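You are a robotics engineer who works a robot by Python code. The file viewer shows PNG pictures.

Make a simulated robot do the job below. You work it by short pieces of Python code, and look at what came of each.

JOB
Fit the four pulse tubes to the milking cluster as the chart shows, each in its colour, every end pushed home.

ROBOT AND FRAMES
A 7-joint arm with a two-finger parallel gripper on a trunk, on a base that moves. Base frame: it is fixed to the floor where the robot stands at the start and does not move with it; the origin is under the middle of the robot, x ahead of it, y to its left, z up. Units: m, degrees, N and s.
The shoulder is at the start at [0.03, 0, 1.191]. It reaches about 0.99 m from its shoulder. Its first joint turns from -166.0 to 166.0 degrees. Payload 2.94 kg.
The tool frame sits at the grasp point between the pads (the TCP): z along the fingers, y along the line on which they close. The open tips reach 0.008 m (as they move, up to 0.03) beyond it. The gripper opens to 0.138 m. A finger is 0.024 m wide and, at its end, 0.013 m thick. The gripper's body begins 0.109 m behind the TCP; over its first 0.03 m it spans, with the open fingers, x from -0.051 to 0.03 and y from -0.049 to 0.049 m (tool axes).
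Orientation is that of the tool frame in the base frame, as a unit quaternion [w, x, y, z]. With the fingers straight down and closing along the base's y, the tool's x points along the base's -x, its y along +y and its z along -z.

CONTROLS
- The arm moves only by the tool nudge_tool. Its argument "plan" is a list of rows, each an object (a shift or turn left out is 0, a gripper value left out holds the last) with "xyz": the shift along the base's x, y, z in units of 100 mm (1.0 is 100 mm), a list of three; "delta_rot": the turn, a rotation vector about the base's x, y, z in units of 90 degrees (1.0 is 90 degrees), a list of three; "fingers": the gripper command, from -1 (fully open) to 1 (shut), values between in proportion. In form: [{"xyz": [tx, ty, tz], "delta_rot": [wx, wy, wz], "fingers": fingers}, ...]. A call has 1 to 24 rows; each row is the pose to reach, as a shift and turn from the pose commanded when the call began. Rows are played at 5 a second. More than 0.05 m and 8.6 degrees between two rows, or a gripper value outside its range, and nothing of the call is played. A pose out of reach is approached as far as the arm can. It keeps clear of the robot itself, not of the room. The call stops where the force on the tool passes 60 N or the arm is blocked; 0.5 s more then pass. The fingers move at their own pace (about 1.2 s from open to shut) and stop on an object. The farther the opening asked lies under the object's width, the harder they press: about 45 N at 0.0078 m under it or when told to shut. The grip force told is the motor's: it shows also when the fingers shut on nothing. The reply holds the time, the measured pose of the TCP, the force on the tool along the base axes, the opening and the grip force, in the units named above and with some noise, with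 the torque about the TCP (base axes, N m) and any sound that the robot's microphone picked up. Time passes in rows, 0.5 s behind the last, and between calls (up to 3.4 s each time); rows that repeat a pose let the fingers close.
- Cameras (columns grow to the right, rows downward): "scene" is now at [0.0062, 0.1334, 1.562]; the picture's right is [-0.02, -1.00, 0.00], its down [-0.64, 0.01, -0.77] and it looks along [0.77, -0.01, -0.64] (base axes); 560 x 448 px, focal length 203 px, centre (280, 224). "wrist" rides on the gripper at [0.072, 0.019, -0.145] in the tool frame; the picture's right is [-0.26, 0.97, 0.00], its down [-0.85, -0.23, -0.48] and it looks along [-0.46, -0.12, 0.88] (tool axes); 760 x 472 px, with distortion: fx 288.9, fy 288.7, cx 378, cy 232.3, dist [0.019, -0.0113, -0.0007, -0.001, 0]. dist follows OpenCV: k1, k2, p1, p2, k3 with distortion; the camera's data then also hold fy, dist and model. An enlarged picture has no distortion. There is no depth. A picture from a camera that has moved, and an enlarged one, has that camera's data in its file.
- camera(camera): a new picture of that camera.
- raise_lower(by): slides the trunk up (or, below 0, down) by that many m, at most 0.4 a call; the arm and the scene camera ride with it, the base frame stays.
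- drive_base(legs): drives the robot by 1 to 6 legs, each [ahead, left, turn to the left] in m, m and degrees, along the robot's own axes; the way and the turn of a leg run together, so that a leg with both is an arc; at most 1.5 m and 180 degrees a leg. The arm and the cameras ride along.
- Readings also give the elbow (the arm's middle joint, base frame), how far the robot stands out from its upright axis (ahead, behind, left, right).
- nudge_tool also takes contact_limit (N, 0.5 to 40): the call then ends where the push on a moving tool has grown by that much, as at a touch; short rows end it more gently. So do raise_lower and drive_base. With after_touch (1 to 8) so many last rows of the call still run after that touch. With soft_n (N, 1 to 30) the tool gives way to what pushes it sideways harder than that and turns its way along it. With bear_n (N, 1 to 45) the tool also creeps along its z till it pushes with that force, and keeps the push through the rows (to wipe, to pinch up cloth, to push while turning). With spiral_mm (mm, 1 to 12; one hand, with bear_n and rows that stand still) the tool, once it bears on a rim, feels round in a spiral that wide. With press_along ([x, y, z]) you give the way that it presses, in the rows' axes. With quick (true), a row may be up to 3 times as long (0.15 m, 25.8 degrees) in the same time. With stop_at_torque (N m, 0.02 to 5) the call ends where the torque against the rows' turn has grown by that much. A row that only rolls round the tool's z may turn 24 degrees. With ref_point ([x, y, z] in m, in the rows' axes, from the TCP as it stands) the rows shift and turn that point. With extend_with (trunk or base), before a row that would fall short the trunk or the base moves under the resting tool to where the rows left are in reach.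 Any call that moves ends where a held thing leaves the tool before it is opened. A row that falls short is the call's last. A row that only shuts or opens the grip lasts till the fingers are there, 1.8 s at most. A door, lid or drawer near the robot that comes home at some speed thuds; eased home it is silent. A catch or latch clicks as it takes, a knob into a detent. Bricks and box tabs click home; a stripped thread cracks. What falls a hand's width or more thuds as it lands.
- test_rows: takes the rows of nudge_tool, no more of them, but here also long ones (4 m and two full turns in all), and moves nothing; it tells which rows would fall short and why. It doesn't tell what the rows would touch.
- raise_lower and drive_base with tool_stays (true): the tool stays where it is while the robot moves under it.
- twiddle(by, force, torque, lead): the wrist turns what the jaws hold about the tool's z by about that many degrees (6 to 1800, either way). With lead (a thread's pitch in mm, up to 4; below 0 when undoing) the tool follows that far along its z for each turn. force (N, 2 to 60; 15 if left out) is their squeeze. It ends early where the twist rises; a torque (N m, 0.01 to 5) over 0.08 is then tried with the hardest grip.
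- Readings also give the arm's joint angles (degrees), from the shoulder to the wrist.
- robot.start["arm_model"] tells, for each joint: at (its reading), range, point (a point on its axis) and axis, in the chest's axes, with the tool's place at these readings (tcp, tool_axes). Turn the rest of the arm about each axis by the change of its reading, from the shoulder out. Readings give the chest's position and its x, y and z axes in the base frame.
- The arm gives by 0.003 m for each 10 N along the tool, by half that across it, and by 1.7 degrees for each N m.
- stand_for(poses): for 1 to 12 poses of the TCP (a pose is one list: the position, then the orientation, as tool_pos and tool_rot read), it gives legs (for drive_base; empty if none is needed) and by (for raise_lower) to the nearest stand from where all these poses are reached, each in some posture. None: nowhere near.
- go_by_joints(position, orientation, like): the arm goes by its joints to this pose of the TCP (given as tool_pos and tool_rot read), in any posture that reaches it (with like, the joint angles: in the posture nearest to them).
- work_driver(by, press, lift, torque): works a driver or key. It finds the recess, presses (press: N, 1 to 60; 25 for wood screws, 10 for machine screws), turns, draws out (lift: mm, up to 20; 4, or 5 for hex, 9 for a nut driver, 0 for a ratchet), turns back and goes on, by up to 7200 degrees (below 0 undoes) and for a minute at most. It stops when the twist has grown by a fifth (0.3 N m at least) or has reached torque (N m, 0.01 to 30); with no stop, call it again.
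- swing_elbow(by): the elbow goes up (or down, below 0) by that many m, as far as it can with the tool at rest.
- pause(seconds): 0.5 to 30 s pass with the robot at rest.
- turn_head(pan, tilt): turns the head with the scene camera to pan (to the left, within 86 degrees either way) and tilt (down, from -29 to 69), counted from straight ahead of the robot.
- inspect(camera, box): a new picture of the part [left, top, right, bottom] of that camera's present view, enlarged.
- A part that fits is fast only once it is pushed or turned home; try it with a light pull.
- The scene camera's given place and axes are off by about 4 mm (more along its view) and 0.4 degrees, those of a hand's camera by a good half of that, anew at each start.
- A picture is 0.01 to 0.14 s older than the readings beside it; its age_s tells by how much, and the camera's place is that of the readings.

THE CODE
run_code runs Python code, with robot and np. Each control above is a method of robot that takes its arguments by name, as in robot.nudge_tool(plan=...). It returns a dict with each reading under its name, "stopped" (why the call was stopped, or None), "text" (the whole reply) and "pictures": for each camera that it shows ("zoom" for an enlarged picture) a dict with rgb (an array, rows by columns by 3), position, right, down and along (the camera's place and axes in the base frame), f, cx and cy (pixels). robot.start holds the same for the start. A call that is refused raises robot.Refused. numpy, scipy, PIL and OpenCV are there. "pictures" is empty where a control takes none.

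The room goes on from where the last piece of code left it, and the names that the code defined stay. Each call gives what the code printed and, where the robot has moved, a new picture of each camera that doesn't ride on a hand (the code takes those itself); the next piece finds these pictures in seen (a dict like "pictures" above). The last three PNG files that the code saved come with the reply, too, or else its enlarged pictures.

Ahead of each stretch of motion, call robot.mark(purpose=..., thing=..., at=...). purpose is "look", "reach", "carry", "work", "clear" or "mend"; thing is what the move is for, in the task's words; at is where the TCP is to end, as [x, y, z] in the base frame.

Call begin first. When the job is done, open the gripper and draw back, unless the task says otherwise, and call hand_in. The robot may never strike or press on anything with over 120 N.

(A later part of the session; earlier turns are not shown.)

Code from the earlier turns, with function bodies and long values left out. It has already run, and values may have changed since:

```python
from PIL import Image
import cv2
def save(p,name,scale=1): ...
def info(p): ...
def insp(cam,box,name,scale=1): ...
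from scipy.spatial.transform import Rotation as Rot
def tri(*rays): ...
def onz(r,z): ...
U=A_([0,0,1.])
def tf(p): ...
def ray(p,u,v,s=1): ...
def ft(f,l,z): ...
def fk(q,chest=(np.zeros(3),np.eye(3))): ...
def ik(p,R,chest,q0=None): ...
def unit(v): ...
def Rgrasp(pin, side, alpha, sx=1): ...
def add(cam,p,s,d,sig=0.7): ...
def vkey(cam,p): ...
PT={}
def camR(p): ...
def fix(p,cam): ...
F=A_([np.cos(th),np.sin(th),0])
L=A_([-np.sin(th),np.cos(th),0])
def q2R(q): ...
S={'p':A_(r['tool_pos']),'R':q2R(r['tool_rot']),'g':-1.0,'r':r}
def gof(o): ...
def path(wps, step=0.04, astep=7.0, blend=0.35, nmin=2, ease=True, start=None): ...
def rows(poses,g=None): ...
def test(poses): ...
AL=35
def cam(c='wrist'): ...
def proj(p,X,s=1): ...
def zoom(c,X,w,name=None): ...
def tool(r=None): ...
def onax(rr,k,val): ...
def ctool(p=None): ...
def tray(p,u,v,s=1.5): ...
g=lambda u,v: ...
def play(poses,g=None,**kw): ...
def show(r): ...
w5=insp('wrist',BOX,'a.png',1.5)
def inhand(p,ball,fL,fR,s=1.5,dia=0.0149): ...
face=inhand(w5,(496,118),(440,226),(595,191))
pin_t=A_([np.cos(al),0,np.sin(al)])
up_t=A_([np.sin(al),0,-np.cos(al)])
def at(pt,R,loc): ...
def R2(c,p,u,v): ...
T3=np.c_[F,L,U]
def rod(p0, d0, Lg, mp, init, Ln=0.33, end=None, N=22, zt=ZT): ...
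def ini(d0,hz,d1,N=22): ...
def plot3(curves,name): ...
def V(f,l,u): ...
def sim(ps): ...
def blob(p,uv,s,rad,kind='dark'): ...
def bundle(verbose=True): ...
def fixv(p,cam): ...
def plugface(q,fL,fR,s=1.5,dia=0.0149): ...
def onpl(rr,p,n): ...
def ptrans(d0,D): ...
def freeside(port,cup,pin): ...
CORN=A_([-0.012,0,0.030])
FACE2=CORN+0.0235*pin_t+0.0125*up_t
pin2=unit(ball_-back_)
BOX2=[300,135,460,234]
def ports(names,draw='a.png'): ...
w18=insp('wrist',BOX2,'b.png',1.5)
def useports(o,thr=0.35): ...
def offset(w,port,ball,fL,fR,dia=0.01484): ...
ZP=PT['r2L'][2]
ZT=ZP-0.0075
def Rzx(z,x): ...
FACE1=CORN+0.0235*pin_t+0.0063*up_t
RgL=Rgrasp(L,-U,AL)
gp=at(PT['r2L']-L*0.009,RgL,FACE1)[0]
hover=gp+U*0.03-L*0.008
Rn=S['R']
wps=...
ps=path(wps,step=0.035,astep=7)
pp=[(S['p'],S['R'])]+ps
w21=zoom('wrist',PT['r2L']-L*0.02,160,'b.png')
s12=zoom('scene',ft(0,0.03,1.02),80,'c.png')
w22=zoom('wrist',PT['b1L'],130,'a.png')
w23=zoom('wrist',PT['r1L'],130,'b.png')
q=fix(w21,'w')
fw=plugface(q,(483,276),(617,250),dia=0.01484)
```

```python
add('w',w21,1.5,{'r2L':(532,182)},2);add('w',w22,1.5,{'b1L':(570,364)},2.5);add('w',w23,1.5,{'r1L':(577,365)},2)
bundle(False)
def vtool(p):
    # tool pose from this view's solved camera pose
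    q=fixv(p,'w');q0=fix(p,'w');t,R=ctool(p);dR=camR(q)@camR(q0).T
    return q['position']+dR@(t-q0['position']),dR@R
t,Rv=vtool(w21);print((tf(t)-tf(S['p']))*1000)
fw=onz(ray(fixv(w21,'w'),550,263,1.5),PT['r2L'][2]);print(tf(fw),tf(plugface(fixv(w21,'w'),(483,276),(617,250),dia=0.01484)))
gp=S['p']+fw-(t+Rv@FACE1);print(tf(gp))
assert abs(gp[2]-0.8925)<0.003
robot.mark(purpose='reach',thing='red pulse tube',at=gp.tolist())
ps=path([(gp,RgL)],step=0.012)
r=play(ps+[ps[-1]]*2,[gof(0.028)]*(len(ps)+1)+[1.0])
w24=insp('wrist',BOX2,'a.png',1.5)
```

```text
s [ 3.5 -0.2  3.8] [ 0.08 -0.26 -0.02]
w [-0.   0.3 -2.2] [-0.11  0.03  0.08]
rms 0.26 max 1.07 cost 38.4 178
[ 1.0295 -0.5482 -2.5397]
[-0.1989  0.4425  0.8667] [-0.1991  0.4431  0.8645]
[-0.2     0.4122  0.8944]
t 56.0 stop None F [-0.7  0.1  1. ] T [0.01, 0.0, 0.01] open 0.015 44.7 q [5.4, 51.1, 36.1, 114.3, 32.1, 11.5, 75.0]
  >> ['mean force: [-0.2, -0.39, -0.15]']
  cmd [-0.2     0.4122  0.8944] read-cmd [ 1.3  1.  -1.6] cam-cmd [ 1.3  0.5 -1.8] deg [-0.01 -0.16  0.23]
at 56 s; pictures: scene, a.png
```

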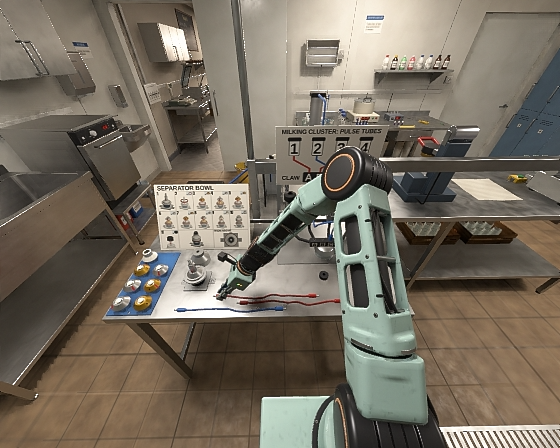

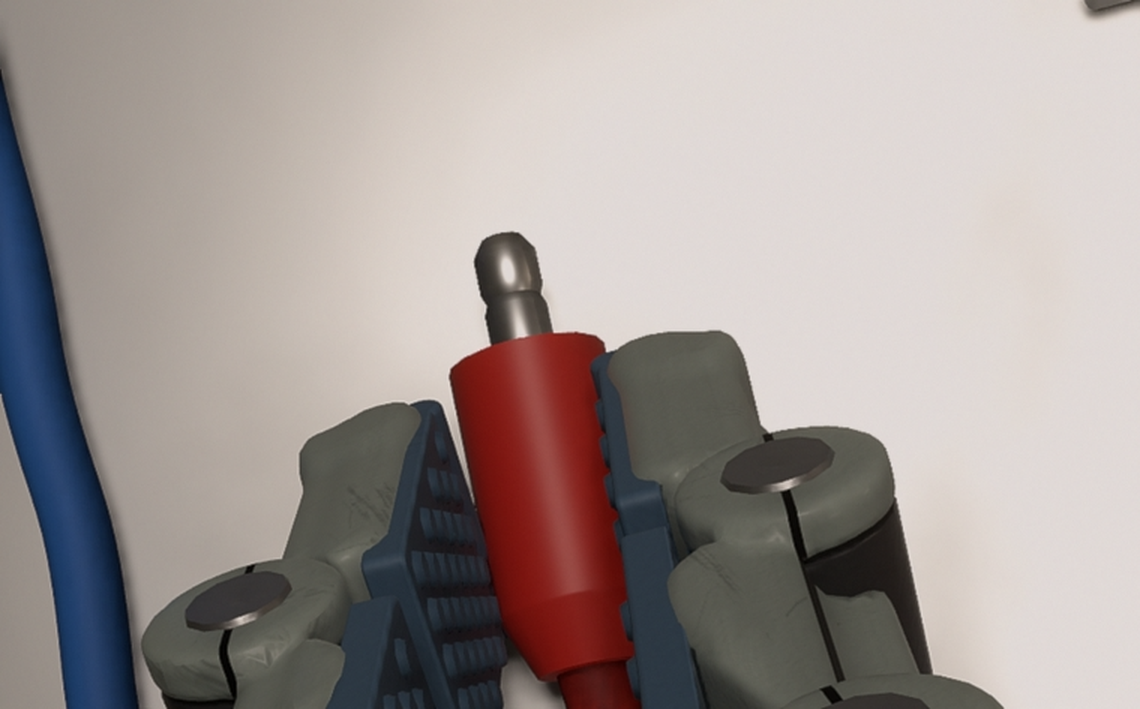

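```python
fa=inhand(w24,(508,265),(450,373),(604,340),dia=0.01484)
print('above corner',(fa-CORN)@up_t,'ahead',(fa-CORN)@pin_t)
def axis_t(p,fa,ball,back):
    b=onpl(tray(p,*ball),fa,up_t);k=onpl(tray(p,*back),fa,up_t);a=unit(b-k);print('len',round(np.linalg.norm(b-k)*1000,1),'yaw',round(np.degrees(np.arcsin(a[1])),2));return a
axis_t(w5,face,(496,118),(588,524));axis_t(w18,FACE2,(484,244),(584,665));axis_t(w24,fa,(508,265),(590,668))
def Rcl(ex,yaw): return Rgrasp(-V(*ex),V(np.cos(np.radians(yaw)),np.sin(np.radians(yaw)),0),AL)
RinsB=Rcl((0,0,1),-8)
wps=[at(ft(-0.195,0.435,0.91),Rgrasp(-V(0,-0.98,0.17),-U,AL),FACE1),
     at(ft(-0.16,0.30,1.06),Rgrasp(-V(0,-0.66,0.75),V(0.35,-0.7,-0.62),AL),FACE1),
     at(ft(-0.085,0.08,1.035),Rcl((-0.12,-0.4,0.91),-32),FACE1),
     at(ft(-0.045,0.025,0.99),Rcl((-0.08,-0.2,0.98),-15),FACE1),
     at(PT['B']+U*0.021,RinsB,FACE1)]
ps=path(wps,step=0.03,astep=6);print(len(ps));sim(ps[::2]+ps[-1:]);test(ps)
D=None
for p,R in ps[2::2]:
    d0=T3.T@(-R@pin_t);P,D=rod(tf(p+R@(FACE1-0.03*pin_t)),d0,0.15,0.1,ini(d0,[0,-1,0],[0,-1,-.5]) if D is None else D,zt=ZT);print(P[0],P[-1])
```

```text
face [10.8611 -0.0405 39.0121] ball on y=0 [18.0015  0.     45.4041]
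above corner 0.005730292828503326 ahead 0.023895884716929466
len 39.9 yaw -0.1
len 40.1 yaw -0.7
len 39.4 yaw 1.17
25
[  2.  47.  33. 114.  32.  14.  78.] 0.0
[-13.  36.  19. 112.  24.  23.  95.] 0.0
[-25.  28.   8. 111.  11.  31. 108.] 0.0
[-34.  23.   0. 110.  -3.  38. 118.] 0.0
[-40.  19.  -4. 108. -16.  46. 125.] 0.0
[-43.  15.  -6. 112. -28.  47. 128.] 0.0
[-43.  12. -11. 123. -45.  37. 132.] 0.0
[-42.  10. -16. 133. -73.  27. 148.] 0.0
[  17.   12.   36.  141. -116.   34.  172.] 0.1
[  42.   24.   52.  144. -141.   45.  172.] 0.0
[  44.   32.   46.  142. -158.   48.  165.] 0.0
[  40.   35.   40.  136. -161.   44.  155.] 0.0
[  37.   36.   37.  131. -159.   40.  148.] 0.0
[  37.   36.   37.  131. -159.   40.  148.] 0.0
every row is in reach
[-0.1931  0.3973  0.9214] [-0.1901  0.0347  0.8631]
[-0.1842  0.3659  0.9656] [-0.1743  0.0177  0.8631]
[-0.1749  0.3326  1.0097] [-0.1635  0.013   0.8632]
[-0.1656  0.2999  1.0546] [-0.1595  0.0278  0.8632]
[-0.1524  0.2582  1.0787] [-0.1527  0.0259  0.8633]
[-0.1339  0.2042  1.0748] [-0.1408 -0.0276  0.866 ]
[-0.1157  0.1504  1.0697] [-0.1377 -0.0844  0.8705]
[-0.098   0.0973  1.0648] [-0.1465 -0.1365  0.8741]
[-0.0777  0.0557  1.051 ] [-0.1461 -0.1768  0.8715]
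[-0.0532  0.0285  1.0275] [-0.1327 -0.2052  0.8649]
[-0.0185  0.018   1.0142] [-0.1034 -0.2185  0.8739]
[0.0026 0.0173 1.0103] [-0.083  -0.2212  0.8839]
at 56 s; pictures: scene
```

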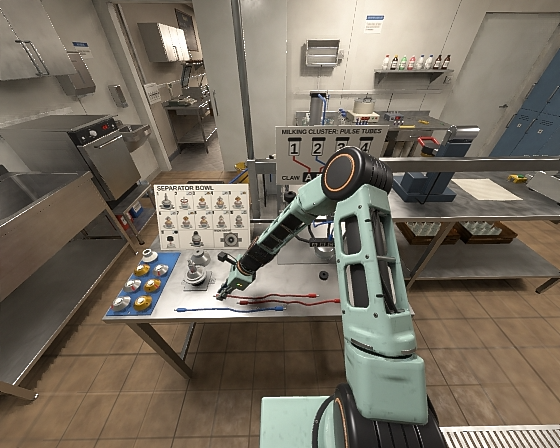

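```python
RinsB=Rcl((0,0,1),-5)
wps=[at(ft(-0.18,0.435,0.925),Rgrasp(-V(-0.05,-0.98,0.17),V(0.35,0,-0.93),AL),FACE1),
     at(ft(-0.075,0.33,1.12),Rgrasp(-V(-0.25,-0.68,0.69),V(0.95,-0.28,0.05),AL),FACE1),
     at(ft(-0.06,0.14,1.07),Rgrasp(-V(-0.16,-0.38,0.91),V(0.98,-0.1,0.12),AL),FACE1),
     at(ft(-0.048,0.035,0.992),Rcl((-0.1,-0.2,0.97),-6),FACE1),
     at(PT['B']+U*0.021,RinsB,FACE1)]
ps=path(wps,step=0.034,astep=7.2);print(len(ps));sim(ps[::2]+ps[-1:]);test(ps)
D=None
for p,R in ps[2::2]:
    d0=T3.T@(-R@pin_t);P,D=rod(tf(p+R@(FACE1-0.03*pin_t)),d0,0.15,0.1,ini(d0,[0,-1,0],[0,-1,-.5]) if D is None else D,zt=ZT);print(P[0],P[5],P[-1])
def chk(ps):
    al=[(S['p'],S['R'])]+ps
    print('max step',max(np.linalg.norm(a[0]-b[0]) for a,b in zip(al,al[1:])),max(np.degrees(Rot.from_matrix(a[1]@b[1].T).magnitude()) for a,b in zip(al,al[1:])))
chk(ps)
```

```text
27
[  5.  49.  36. 116.  32.   9.  76.] 0.0
[ -2.  39.  34. 122.  34.   0.  77.] 0.0
[-15.  29.  23. 126.  38.  -6.  75.] 0.0
[-31.  22.   9. 129.  48. -10.  62.] 0.0
[-38.  18.   3. 131.  54. -19.  48.] 0.0
[-41.  16.   1. 134.  53. -29.  40.] 0.0
[-42.  15.  -0. 137.  47. -39.  36.] 0.0
[-40.  14.  -2. 140.  37. -46.  33.] 0.0
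[-33.  13.  -7. 145.  22. -46.  33.] 0.0
[-23.  13.  -9. 147.   5. -46.  32.] 2.0
[-13.  17. -12. 147.  -8. -48.  31.] 1.3
[ -9.  24. -15. 145. -14. -51.  28.] 0.0
[ -9.  29. -18. 138. -14. -45.  22.] 0.0
[-13.  31. -21. 131. -11. -37.  17.] 0.0
[-13.  31. -21. 131. -11. -37.  17.] 0.0
would fall short: row 10, 11 (row 10: joint 4 at its end (1 is at the shoulder); short by 0.023 m and 3.0 degrees; another posture of the arm reaches the last pose; with extend_with the robot looks for a place from which the rows are in reach)
[-0.1882  0.4082  0.907 ] [-0.19    0.3337  0.9016] [-0.1971  0.0426  0.8632]
[-0.173   0.3969  0.945 ] [-0.1759  0.3227  0.9421] [-0.1871  0.0397  0.8631]
[-0.1531  0.3779  0.9838] [-0.156   0.3039  0.9854] [-0.1666  0.0362  0.8632]
[-0.1334  0.3589  1.0236] [-0.1383  0.2859  1.0292] [-0.1544  0.0446  0.8632]
[-0.1146  0.3409  1.0642] [-0.1239  0.2692  1.0722] [-0.1498  0.0692  0.8632]
[-0.0968  0.3237  1.1053] [-0.1131  0.2544  1.1125] [-0.1465  0.1126  0.8653]
[-0.0828  0.2952  1.132 ] [-0.1056  0.2288  1.1447] [-0.155   0.0849  0.9023]
[-0.0754  0.2376  1.1237] [-0.0988  0.1736  1.1437] [-0.154   0.0222  0.9086]
[-0.0692  0.1746  1.1085] [-0.0926  0.1138  1.1362] [-0.1538 -0.0457  0.9098]
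[-0.0627  0.115   1.0845] [-0.0868  0.0584  1.1191] [-0.1571 -0.1071  0.9017]
[-0.0552  0.0612  1.0458] [-0.0795  0.009   1.0862] [-0.1587 -0.1613  0.8775]
[-0.0271  0.0245  1.0169] [-0.0494 -0.0209  1.0655] [-0.1375 -0.2002  0.8715]
[0.0026 0.0173 1.0103] [-0.0169 -0.0223  1.0646] [-0.1091 -0.2101  0.8839]
max step 0.0333733790919831 7.067303807714083
at 56 s; pictures: scene
```

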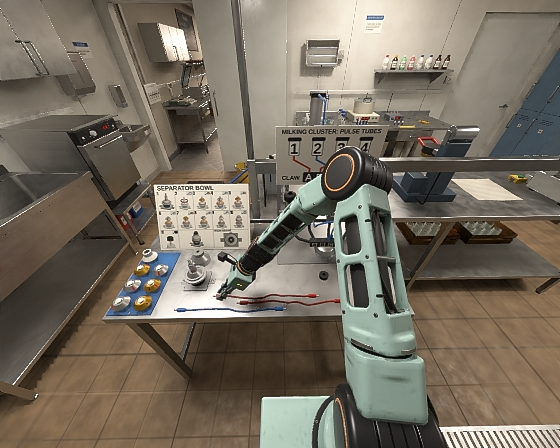

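```python
_,LOBEC=freeside('C','2',pin2)
wps=[at(ft(-0.18,0.435,0.925),Rgrasp(-V(-0.05,-0.98,0.17),V(0.35,0,-0.93),AL),FACE1),
     at(ft(-0.07,0.33,1.12),Rgrasp(-V(-0.26,-0.68,0.69),V(0.93,-0.36,0.0),AL),FACE1),
     at(ft(-0.035,0.15,1.075),Rgrasp(-V(-0.18,-0.38,0.91),V(0.96,-0.25,0.09),AL),FACE1),
     at(ft(-0.04,0.04,0.99),Rcl((-0.09,-0.2,0.97),-8),FACE1),
     at(PT['B']+U*0.021,RinsB,FACE1)]
ps=path(wps,step=0.038,astep=7.6);print(len(ps));sim(ps[::2]+ps[-1:]);test(ps);chk(ps)
D=None
for p,R in ps[10::1]:
    d0=T3.T@(-R@pin_t);P,D=rod(tf(p+R@(FACE1-0.03*pin_t)),d0,0.15,0.1,ini(d0,[0,-1,0],[0,-1,-.5]) if D is None else D,zt=ZT)
    dd=P[:,None]-LOBEC[None];n=np.linalg.norm(dd,axis=2);i,j=np.unravel_index(n.argmin(),n.shape);print(P[0],P[-1],dd[i,j])
im=np.array(Image.fromarray(s12['rgb']).resize((1120,896)))
for q in LOBEC: cv2.circle(im,tuple(proj(fix(s12,'s'),ft(*q),2).astype(int)),4,(255,255,0),-1)
Image.fromarray(im).save('a.png')
```

```text
25
[  5.  49.  36. 116.  33.   9.  76.] 0.0
[ -2.  39.  33. 122.  34.  -0.  77.] 0.0
[-18.  28.  20. 126.  39.  -6.  74.] 0.0
[-38.  21.   0. 128.  52.  -9.  58.] 0.0
[-46.  18.  -5. 130.  62. -18.  41.] 0.0
[-49.  15.  -7. 132.  59. -28.  34.] 0.0
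[-49.  14.  -8. 135.  52. -38.  30.] 0.0
[-45.  13. -12. 139.  40. -40.  28.] 0.0
[-37.  14. -16. 141.  25. -39.  28.] 0.0
[-28.  17. -19. 142.   8. -41.  29.] 0.0
[-20.  24. -21. 142.  -6. -46.  30.] 0.0
[-16.  30. -24. 137. -13. -44.  26.] 0.0
[-18.  33. -27. 131. -13. -38.  22.] 0.0
[-18.  33. -27. 131. -13. -38.  22.] 0.0
every row is in reach
max step 0.03670562368139286 7.341124736278612
[-0.1041  0.3339  1.0812] [-0.1497  0.0861  0.8632] [-0.101   0.0879 -0.0546]
[-0.0938  0.3245  1.1038] [-0.1457  0.114   0.8633] [-0.0964  0.0984 -0.0299]
[-0.0841  0.3125  1.1233] [-0.15    0.1032  0.888 ] [-0.0985  0.0812 -0.0191]
[-0.0753  0.2917  1.132 ] [-0.1516  0.0824  0.9032] [-0.0883  0.0684 -0.0146]
[-0.0674  0.262   1.1301] [-0.1495  0.0507  0.9092] [-0.0842  0.0384 -0.0096]
[-0.0598  0.2275  1.1223] [-0.1454  0.0132  0.9106] [-0.0668  0.0289  0.0071]
[-0.0523  0.193   1.1146] [-0.1428 -0.0234  0.9122] [-0.0556  0.0171  0.0126]
[-0.0457  0.1593  1.105 ] [-0.1419 -0.0584  0.9118] [-0.0473 -0.0057  0.0209]
[-0.0421  0.1277  1.0902] [-0.1424 -0.0912  0.9056] [-0.036   0.0011  0.0272]
[-0.0413  0.0982  1.0702] [-0.1429 -0.1227  0.8936] [-0.0072  0.0207  0.0142]
[-0.0419  0.0697  1.0476] [-0.1431 -0.1537  0.8787] [-0.0029 -0.0028 -0.0001]
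[-0.0364  0.0458  1.0292] [-0.1371 -0.1806  0.8703] [-0.0076 -0.0082 -0.0119]
[-0.0229  0.0278  1.0163] [-0.1226 -0.2019  0.8708] [-0.0072 -0.0007 -0.0081]
[-0.0062  0.0206  1.0121] [-0.1043 -0.212   0.879 ] [0.0029 0.0021 0.001 ]
[0.0026 0.0173 1.0103] [-0.0959 -0.2161  0.8839] [0.0126 0.0007 0.0006]
at 56 s; pictures: scene, a.png
```

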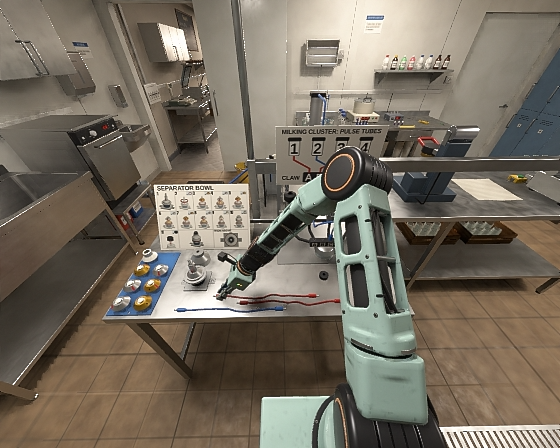

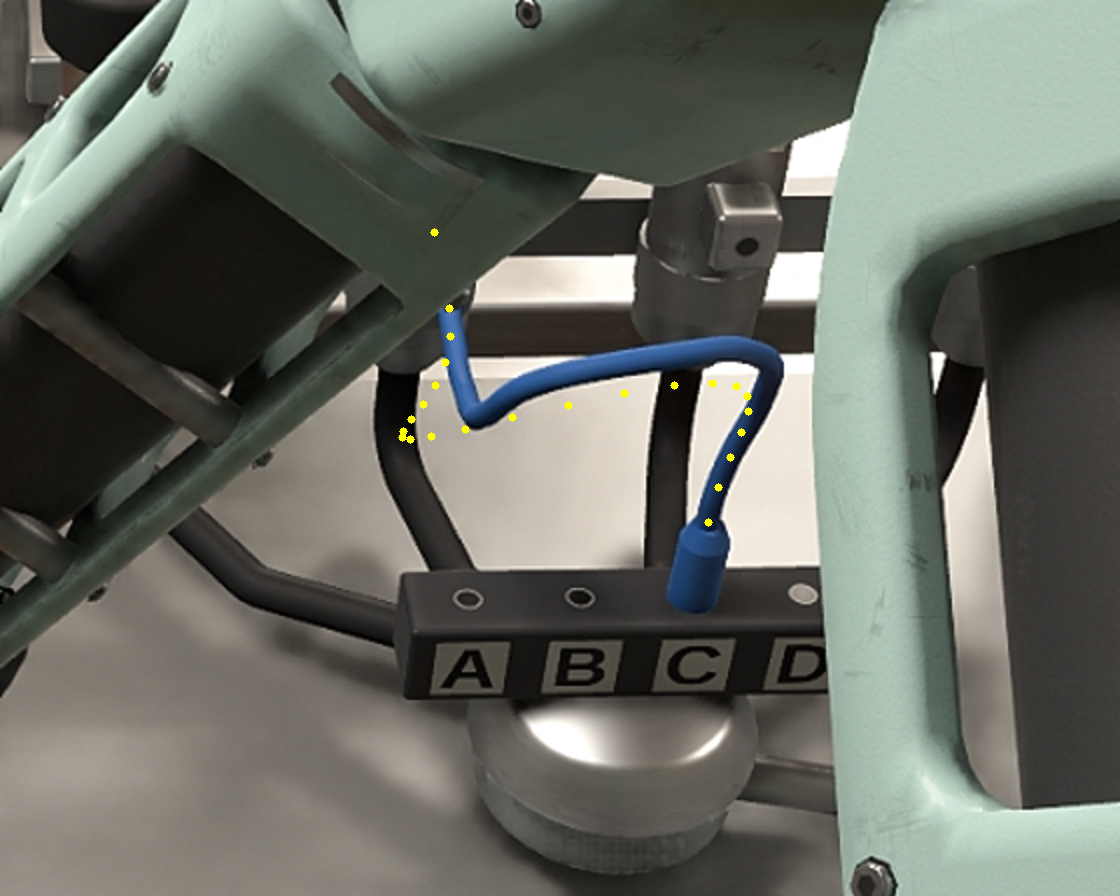

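```python
wps=[at(ft(-0.18,0.435,0.925),Rgrasp(-V(-0.05,-0.98,0.17),V(0.35,0,-0.93),AL),FACE1),
     at(ft(-0.07,0.33,1.12),Rgrasp(-V(-0.26,-0.68,0.69),V(0.93,-0.36,0.0),AL),FACE1),
     at(ft(-0.04,0.18,1.075),Rgrasp(-V(-0.18,-0.38,0.91),V(0.96,-0.25,0.09),AL),FACE1),
     at(ft(-0.045,0.09,0.995),Rcl((-0.11,-0.24,0.96),-10),FACE1)]
ps=path(wps,step=0.036,astep=7.2);print(len(ps));chk(ps)
tx=robot.test_rows(plan=rows(ps))['text'];print(tx)
if 'every row' in tx:
    robot.mark(purpose='carry',thing='red pulse tube to claw port B',at=at(PT['B']+U*0.021,RinsB,FACE1)[0].tolist())
    r=play(ps)
    save(cam(),'a.png',1.5)
    s13=zoom('scene',ft(-0.05,-0.03,0.97),130,'b.png')
```

```text
23
max step 0.03438029128272581 6.961555750533976
every row is in reach
t 61.0 stop None F [-0.1  0.2 -0.9] T [0.05, 0.01, 0.04] open 0.015 44.6 q [-38.5, 33.5, -37.9, 143.1, -5.5, -50.4, 41.1]
  cmd [-0.0731  0.0873  1.0231] read-cmd [-1.5 -0.1 -1.4] cam-cmd [-1.2 -0.7 -0.9] deg [ 0.01 -0.03 -0.26]
at 62 s; pictures: scene, a.png, b.png
```

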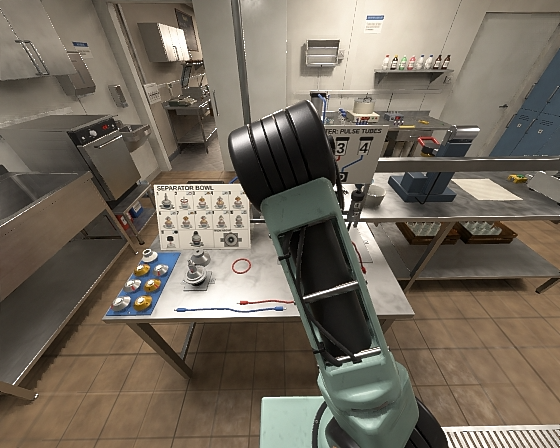

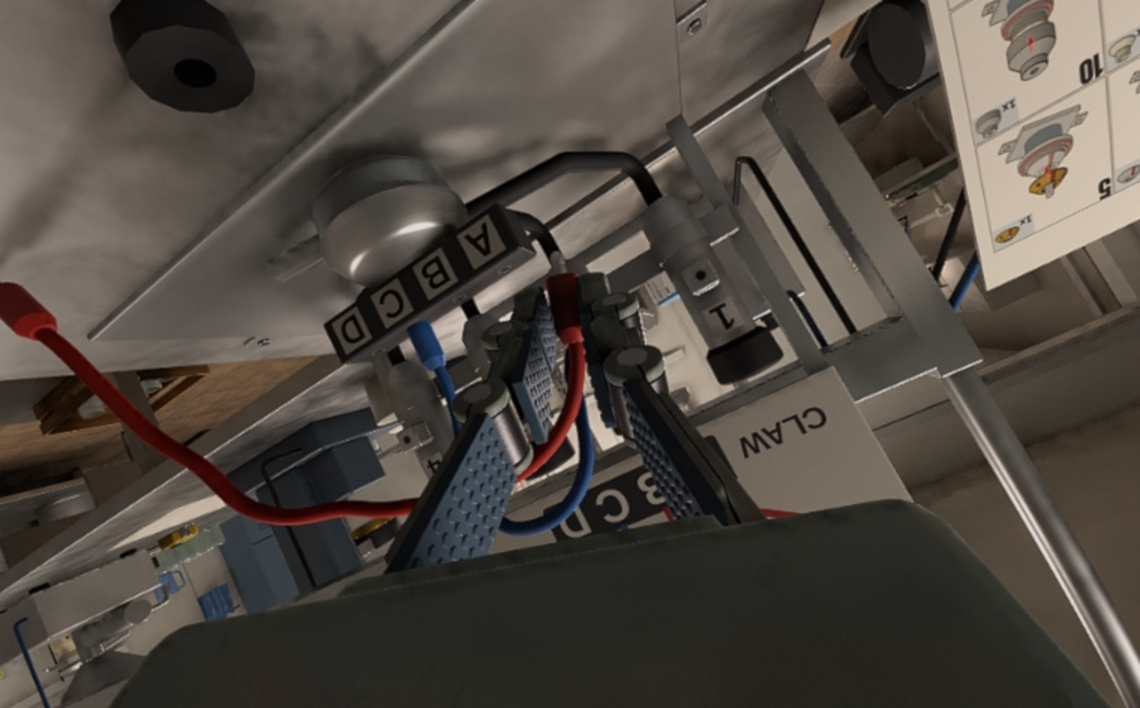

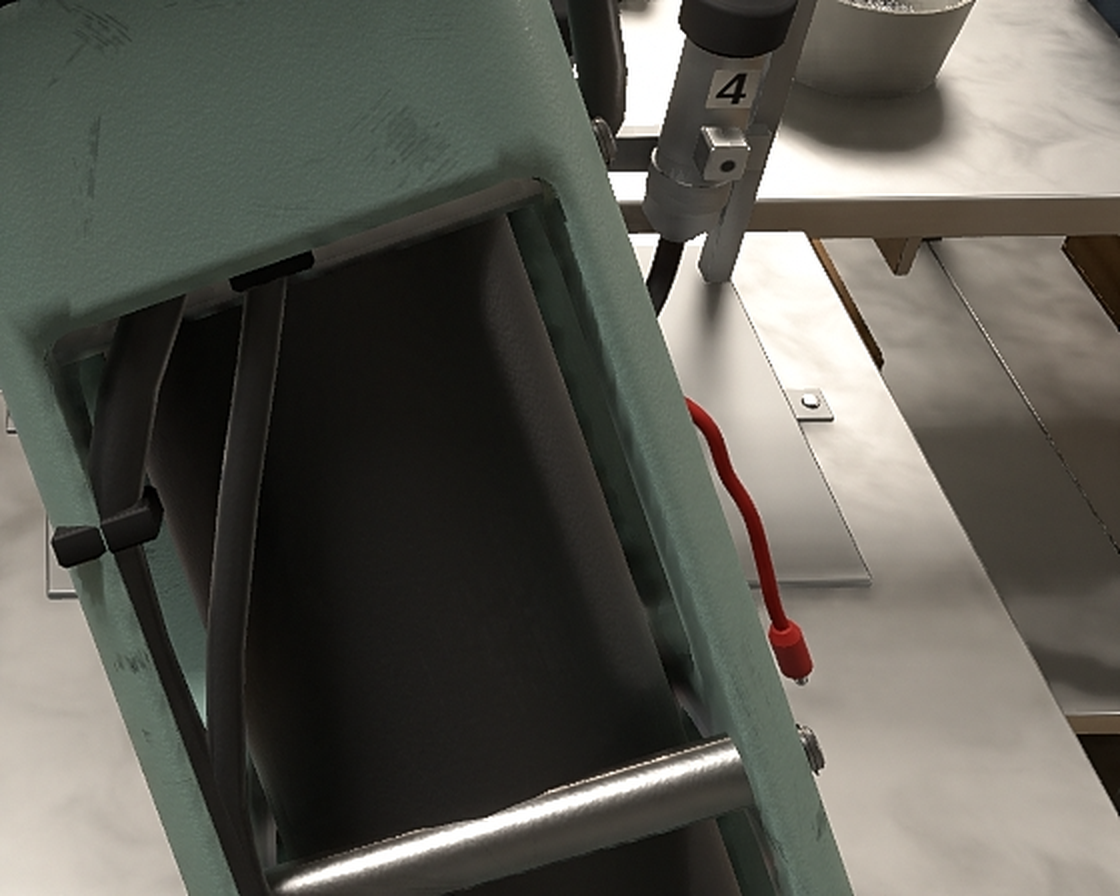

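```python
print('black now',tf(onz(ray(fix(cam(),'w'),195,73,1.5),PT['black'][2])),tf(PT['black']))
wps=[at(ft(-0.03,0.03,0.983),Rcl((-0.06,-0.12,0.99),-7),FACE1),at(PT['B']+U*0.02,RinsB,FACE1)]
r=play(path(wps,step=0.018,astep=4))
save(cam(),'a.png',1.5)
w25=insp('wrist',BOX2,'b.png',1.5)
```

```text
black now [-0.1136  0.0204  0.8755] [-0.1139  0.0212  0.8755]
t 67.5 stop None F [1.1 1.4 0.5] T [0.05, -0.06, 0.0] open 0.015 44.6 q [-31.6, 39.0, -42.7, 131.0, -20.6, -40.9, 37.2]
  cmd [-0.0225  0.0195  1.0102] read-cmd [-0.3  0.4 -1.5] cam-cmd [ 0.3  0.9 -1.1] deg [-0.2  -0.01  0.01]
at 68 s; pictures: scene, a.png, b.png
```

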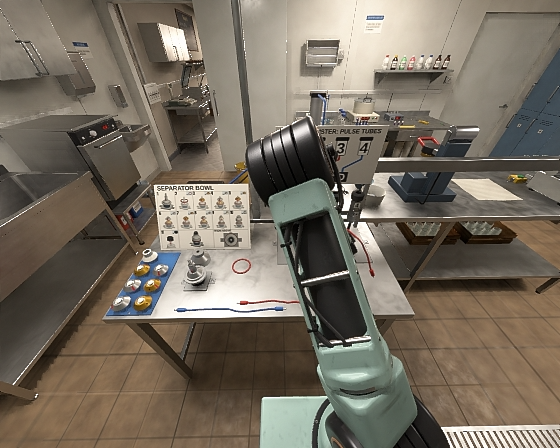

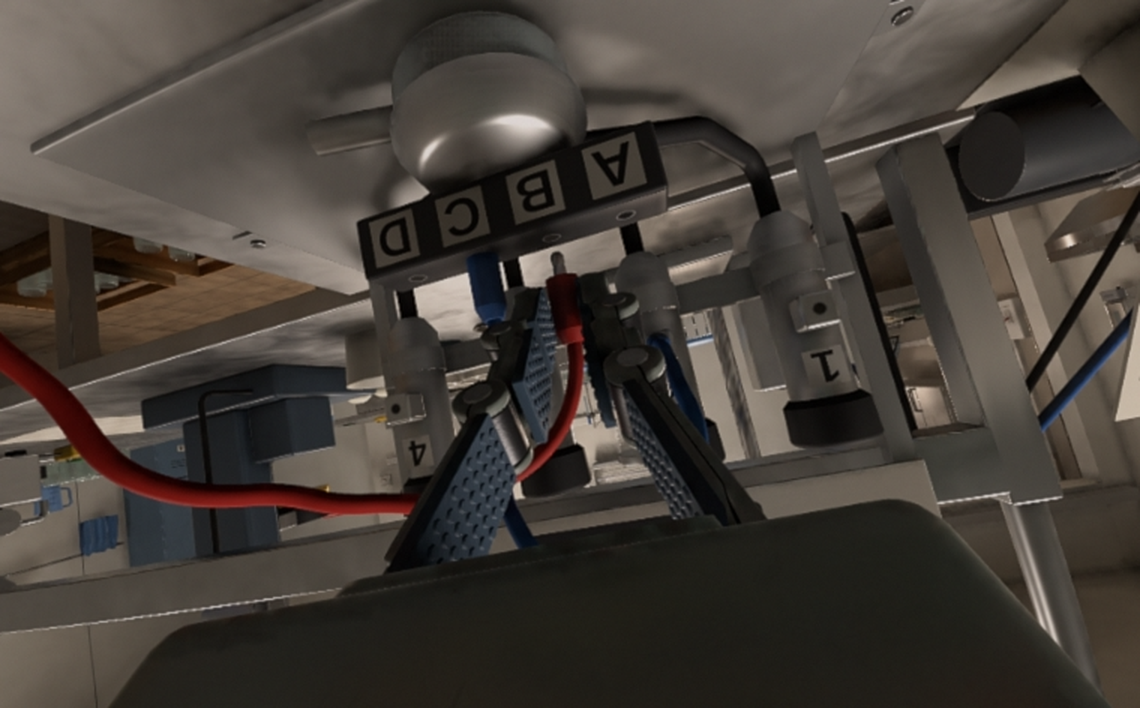

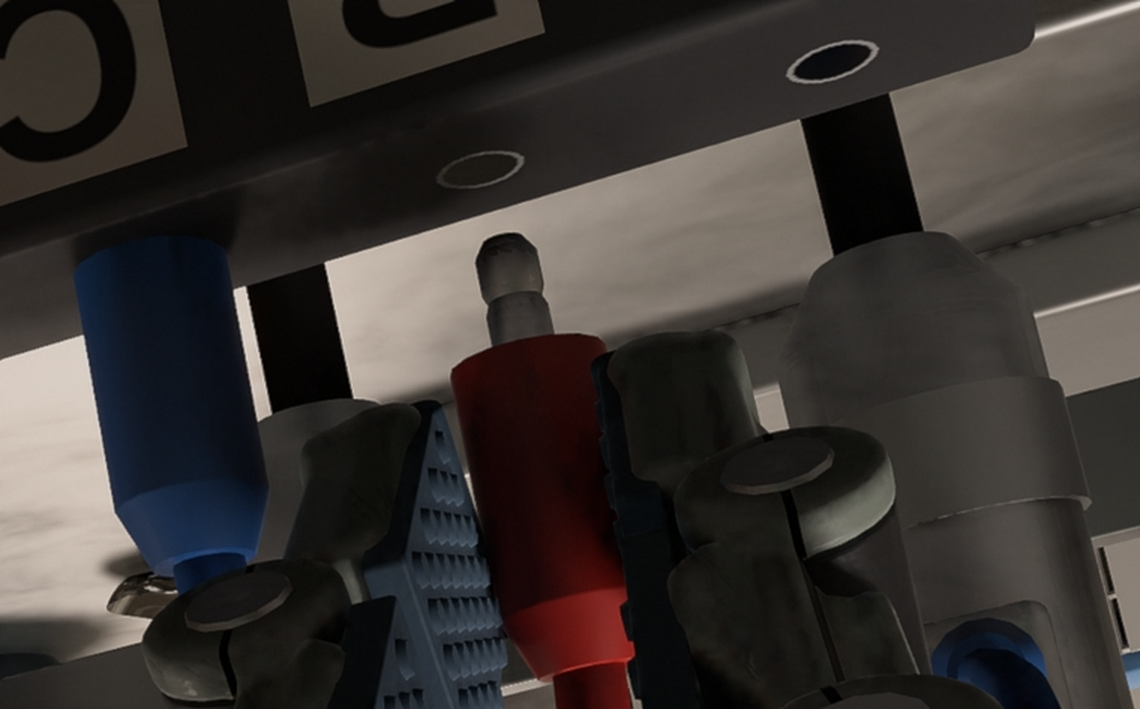

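```python
o=ports('ABD14');useports(o)
w25=insp('wrist',BOX2,'b.png',1.5)
e=offset(w25,'B',(509,266),(451,374),(605,341))
print('plug C by size',(T3.T@(plugface(fixv(w25,'w'),(75,271),(227,250),dia=0.01484)-PT['C'])*1000))
t,Rv=vtool(w25);print('by plan',T3.T@(t+Rv@FACE1-PT['B'])*1000)
```

```text
A [ 6.3 -3.3] 0.89
B [ 4.6 -2.7] 0.73
D [ 0.7 -1.6] 0.74
1 [ 8. -1.] 0.95
4 [0.4 0.7] 0.94
s [ 3.5 -0.2  4. ] [ 0.07 -0.26 -0.02]
w [-0.   0.3 -2. ] [-0.11  0.03  0.08]
rms 0.26 max 1.08 cost 40.2 188
face-port [ 1.94  0.14 18.27] ball-port [1.97 0.26 9.15] along view 1.88
plug C by size [-0.0291 -0.0045 -0.987 ]
by plan [ 1.1507  0.2282 18.5934]
at 72 s; pictures: a.png, b.png
```

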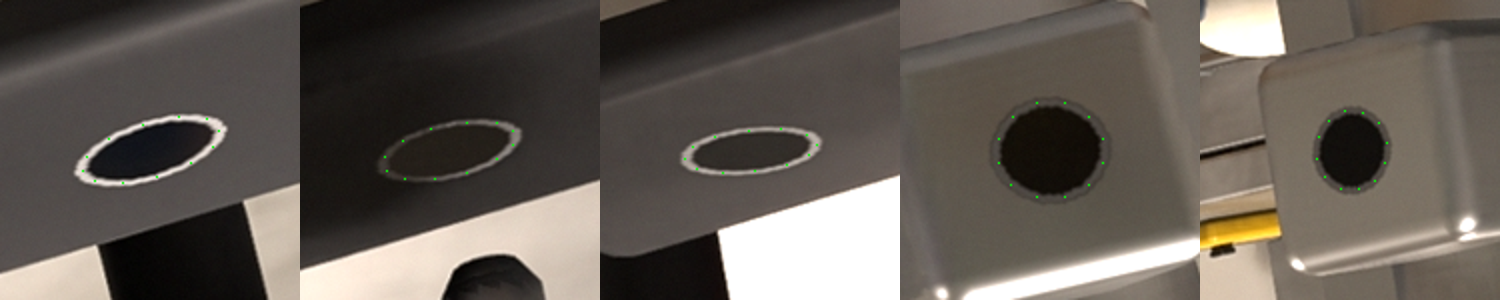

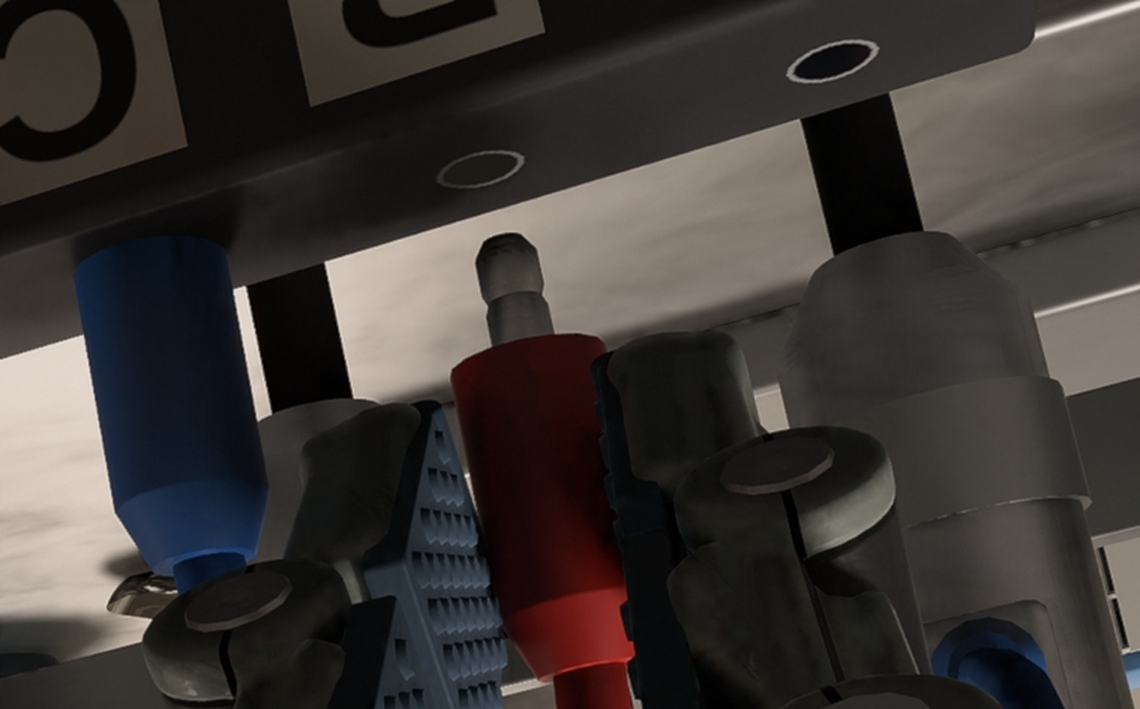

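```python
home=S['p']-(0.0016*F+0.00025*L+0.0184*U)
robot.mark(purpose='work',thing='red pulse tube into claw port B',at=home.tolist())
r=play([(home+U*h,RinsB) for h in (0.016,0.0135,0.0112,0.009)])
w26=insp('wrist',BOX2,'a.png',1.5)
```

```text
t 72.9 stop None F [-1.2  0.7 -0.2] T [0.06, 0.0, 0.01] open 0.015 45.3 q [-31.3, 40.4, -42.2, 131.2, -19.7, -42.3, 37.0]
  cmd [-0.0241  0.0192  1.0008] read-cmd [ 0.5 -0.3 -0.4] cam-cmd [1.  1.4 0.9] deg [-0.22 -0.08 -0.1 ]
at 73 s; pictures: scene, a.png
```

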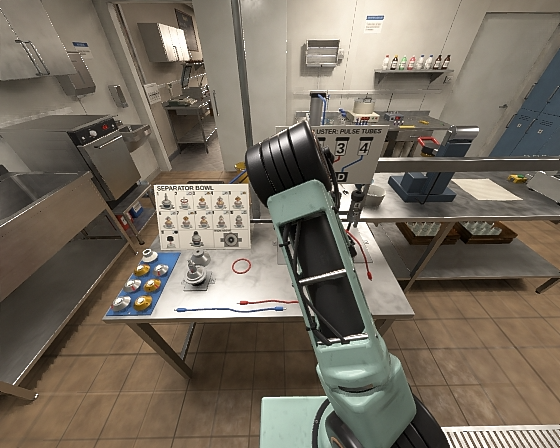

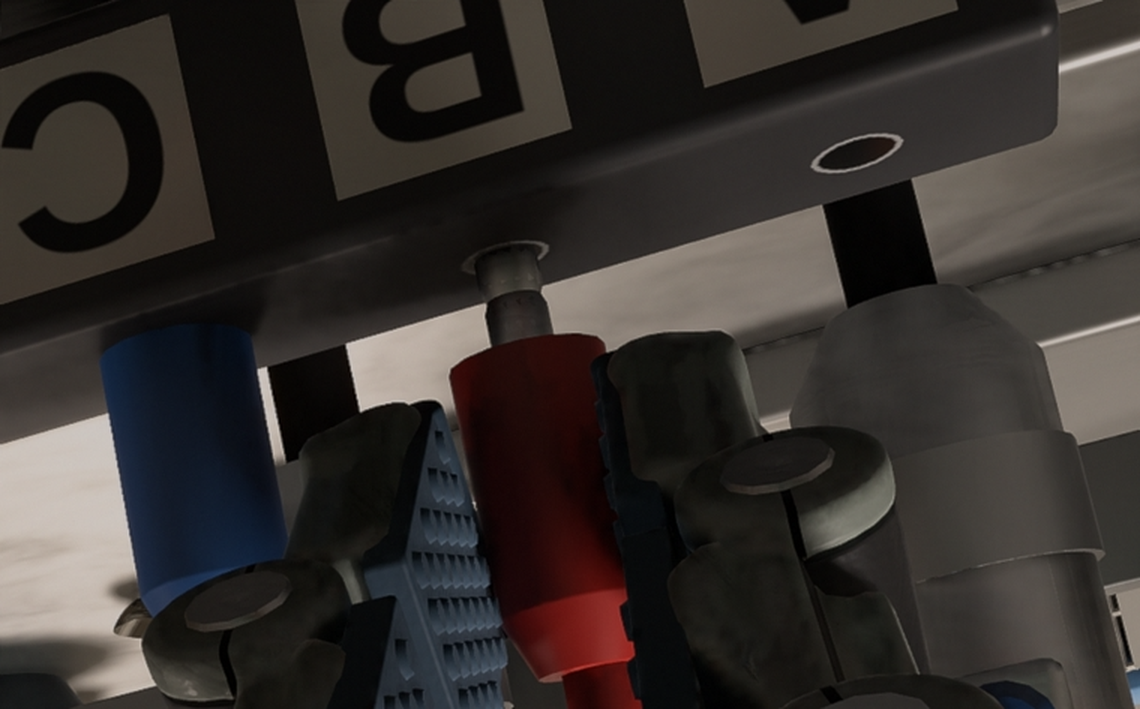

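```python
r=play([(home+U*h,RinsB) for h in (0.007,0.005,0.003,0.001,-0.001,-0.0025,-0.004,-0.0055)],contact_limit=21)
w27=insp('wrist',BOX2,'a.png',1.5)
```

```text
t 76.5 stop None F [-2.4  1.1  9.2] T [0.08, -0.12, 0.01] open 0.015 44.8 q [-30.8, 42.7, -41.4, 131.2, -18.0, -44.8, 36.7]
  >> ['heard: snap']
  cmd [-0.0241  0.0192  0.9863] read-cmd [ 0.3 -0.4  3.6] cam-cmd [1.1 0.6 4. ] deg [-0.03 -0.59 -0.07]
at 77 s; pictures: scene, a.png
```

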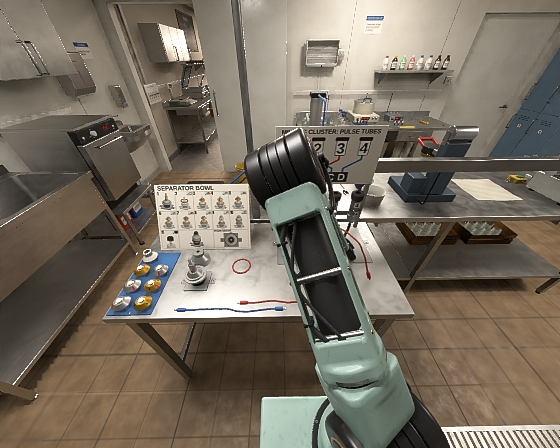

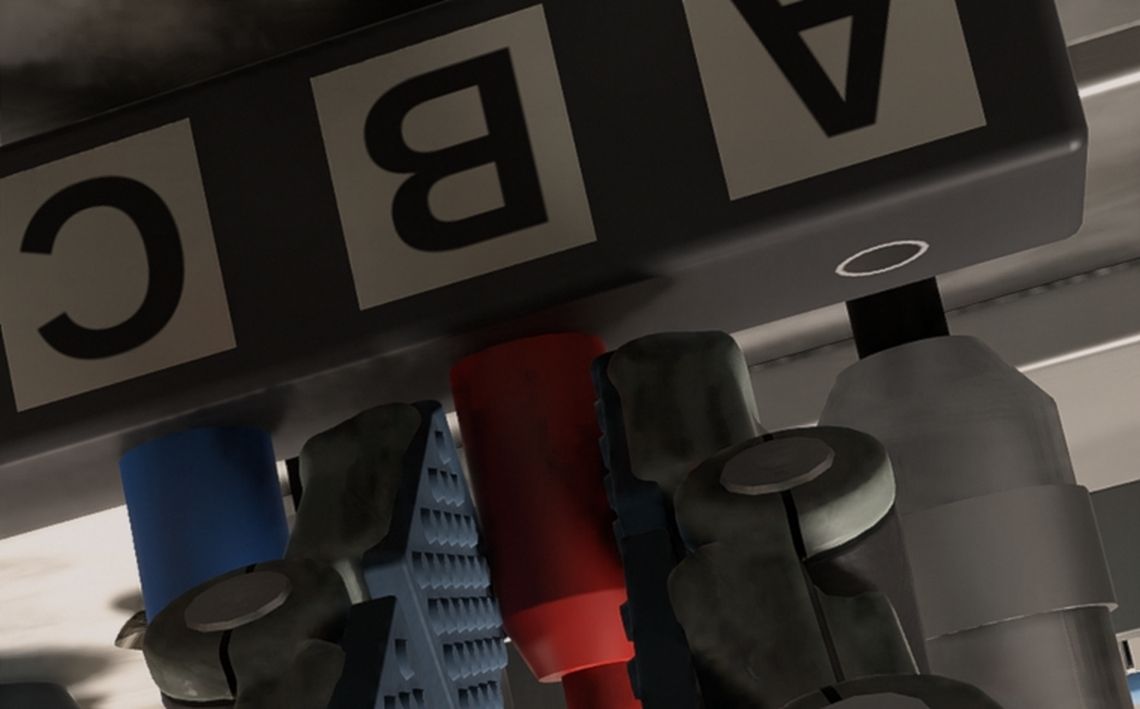

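```python
robot.mark(purpose='work',thing='red pulse tube in claw port B, light pull',at=home.tolist())
r=play([(home+U*h,RinsB) for h in (-0.002,0,0,0)])
w27=insp('wrist',BOX2,'a.png',1.5)
s14=insp('scene',[335,225,410,285],'b.png',2)
s15=insp('scene',[350,260,385,288],'c.png',2)
```

```text
t 77.4 stop None F [ 0.9  0.1 -0.8] T [0.05, -0.06, 0.0] open 0.015 44.7 q [-30.8, 42.2, -41.4, 131.1, -18.4, -43.9, 36.7]
  >> ['mean force: [0.95, 0.24, 0.04]']
  cmd [-0.0241  0.0192  0.9918] read-cmd [ 0.5 -0.3 -1.7] cam-cmd [ 1.1  1.6 -0.9] deg [-0.08 -0.16 -0.16]
at 77 s; pictures: scene, a.png, b.png, c.png
```

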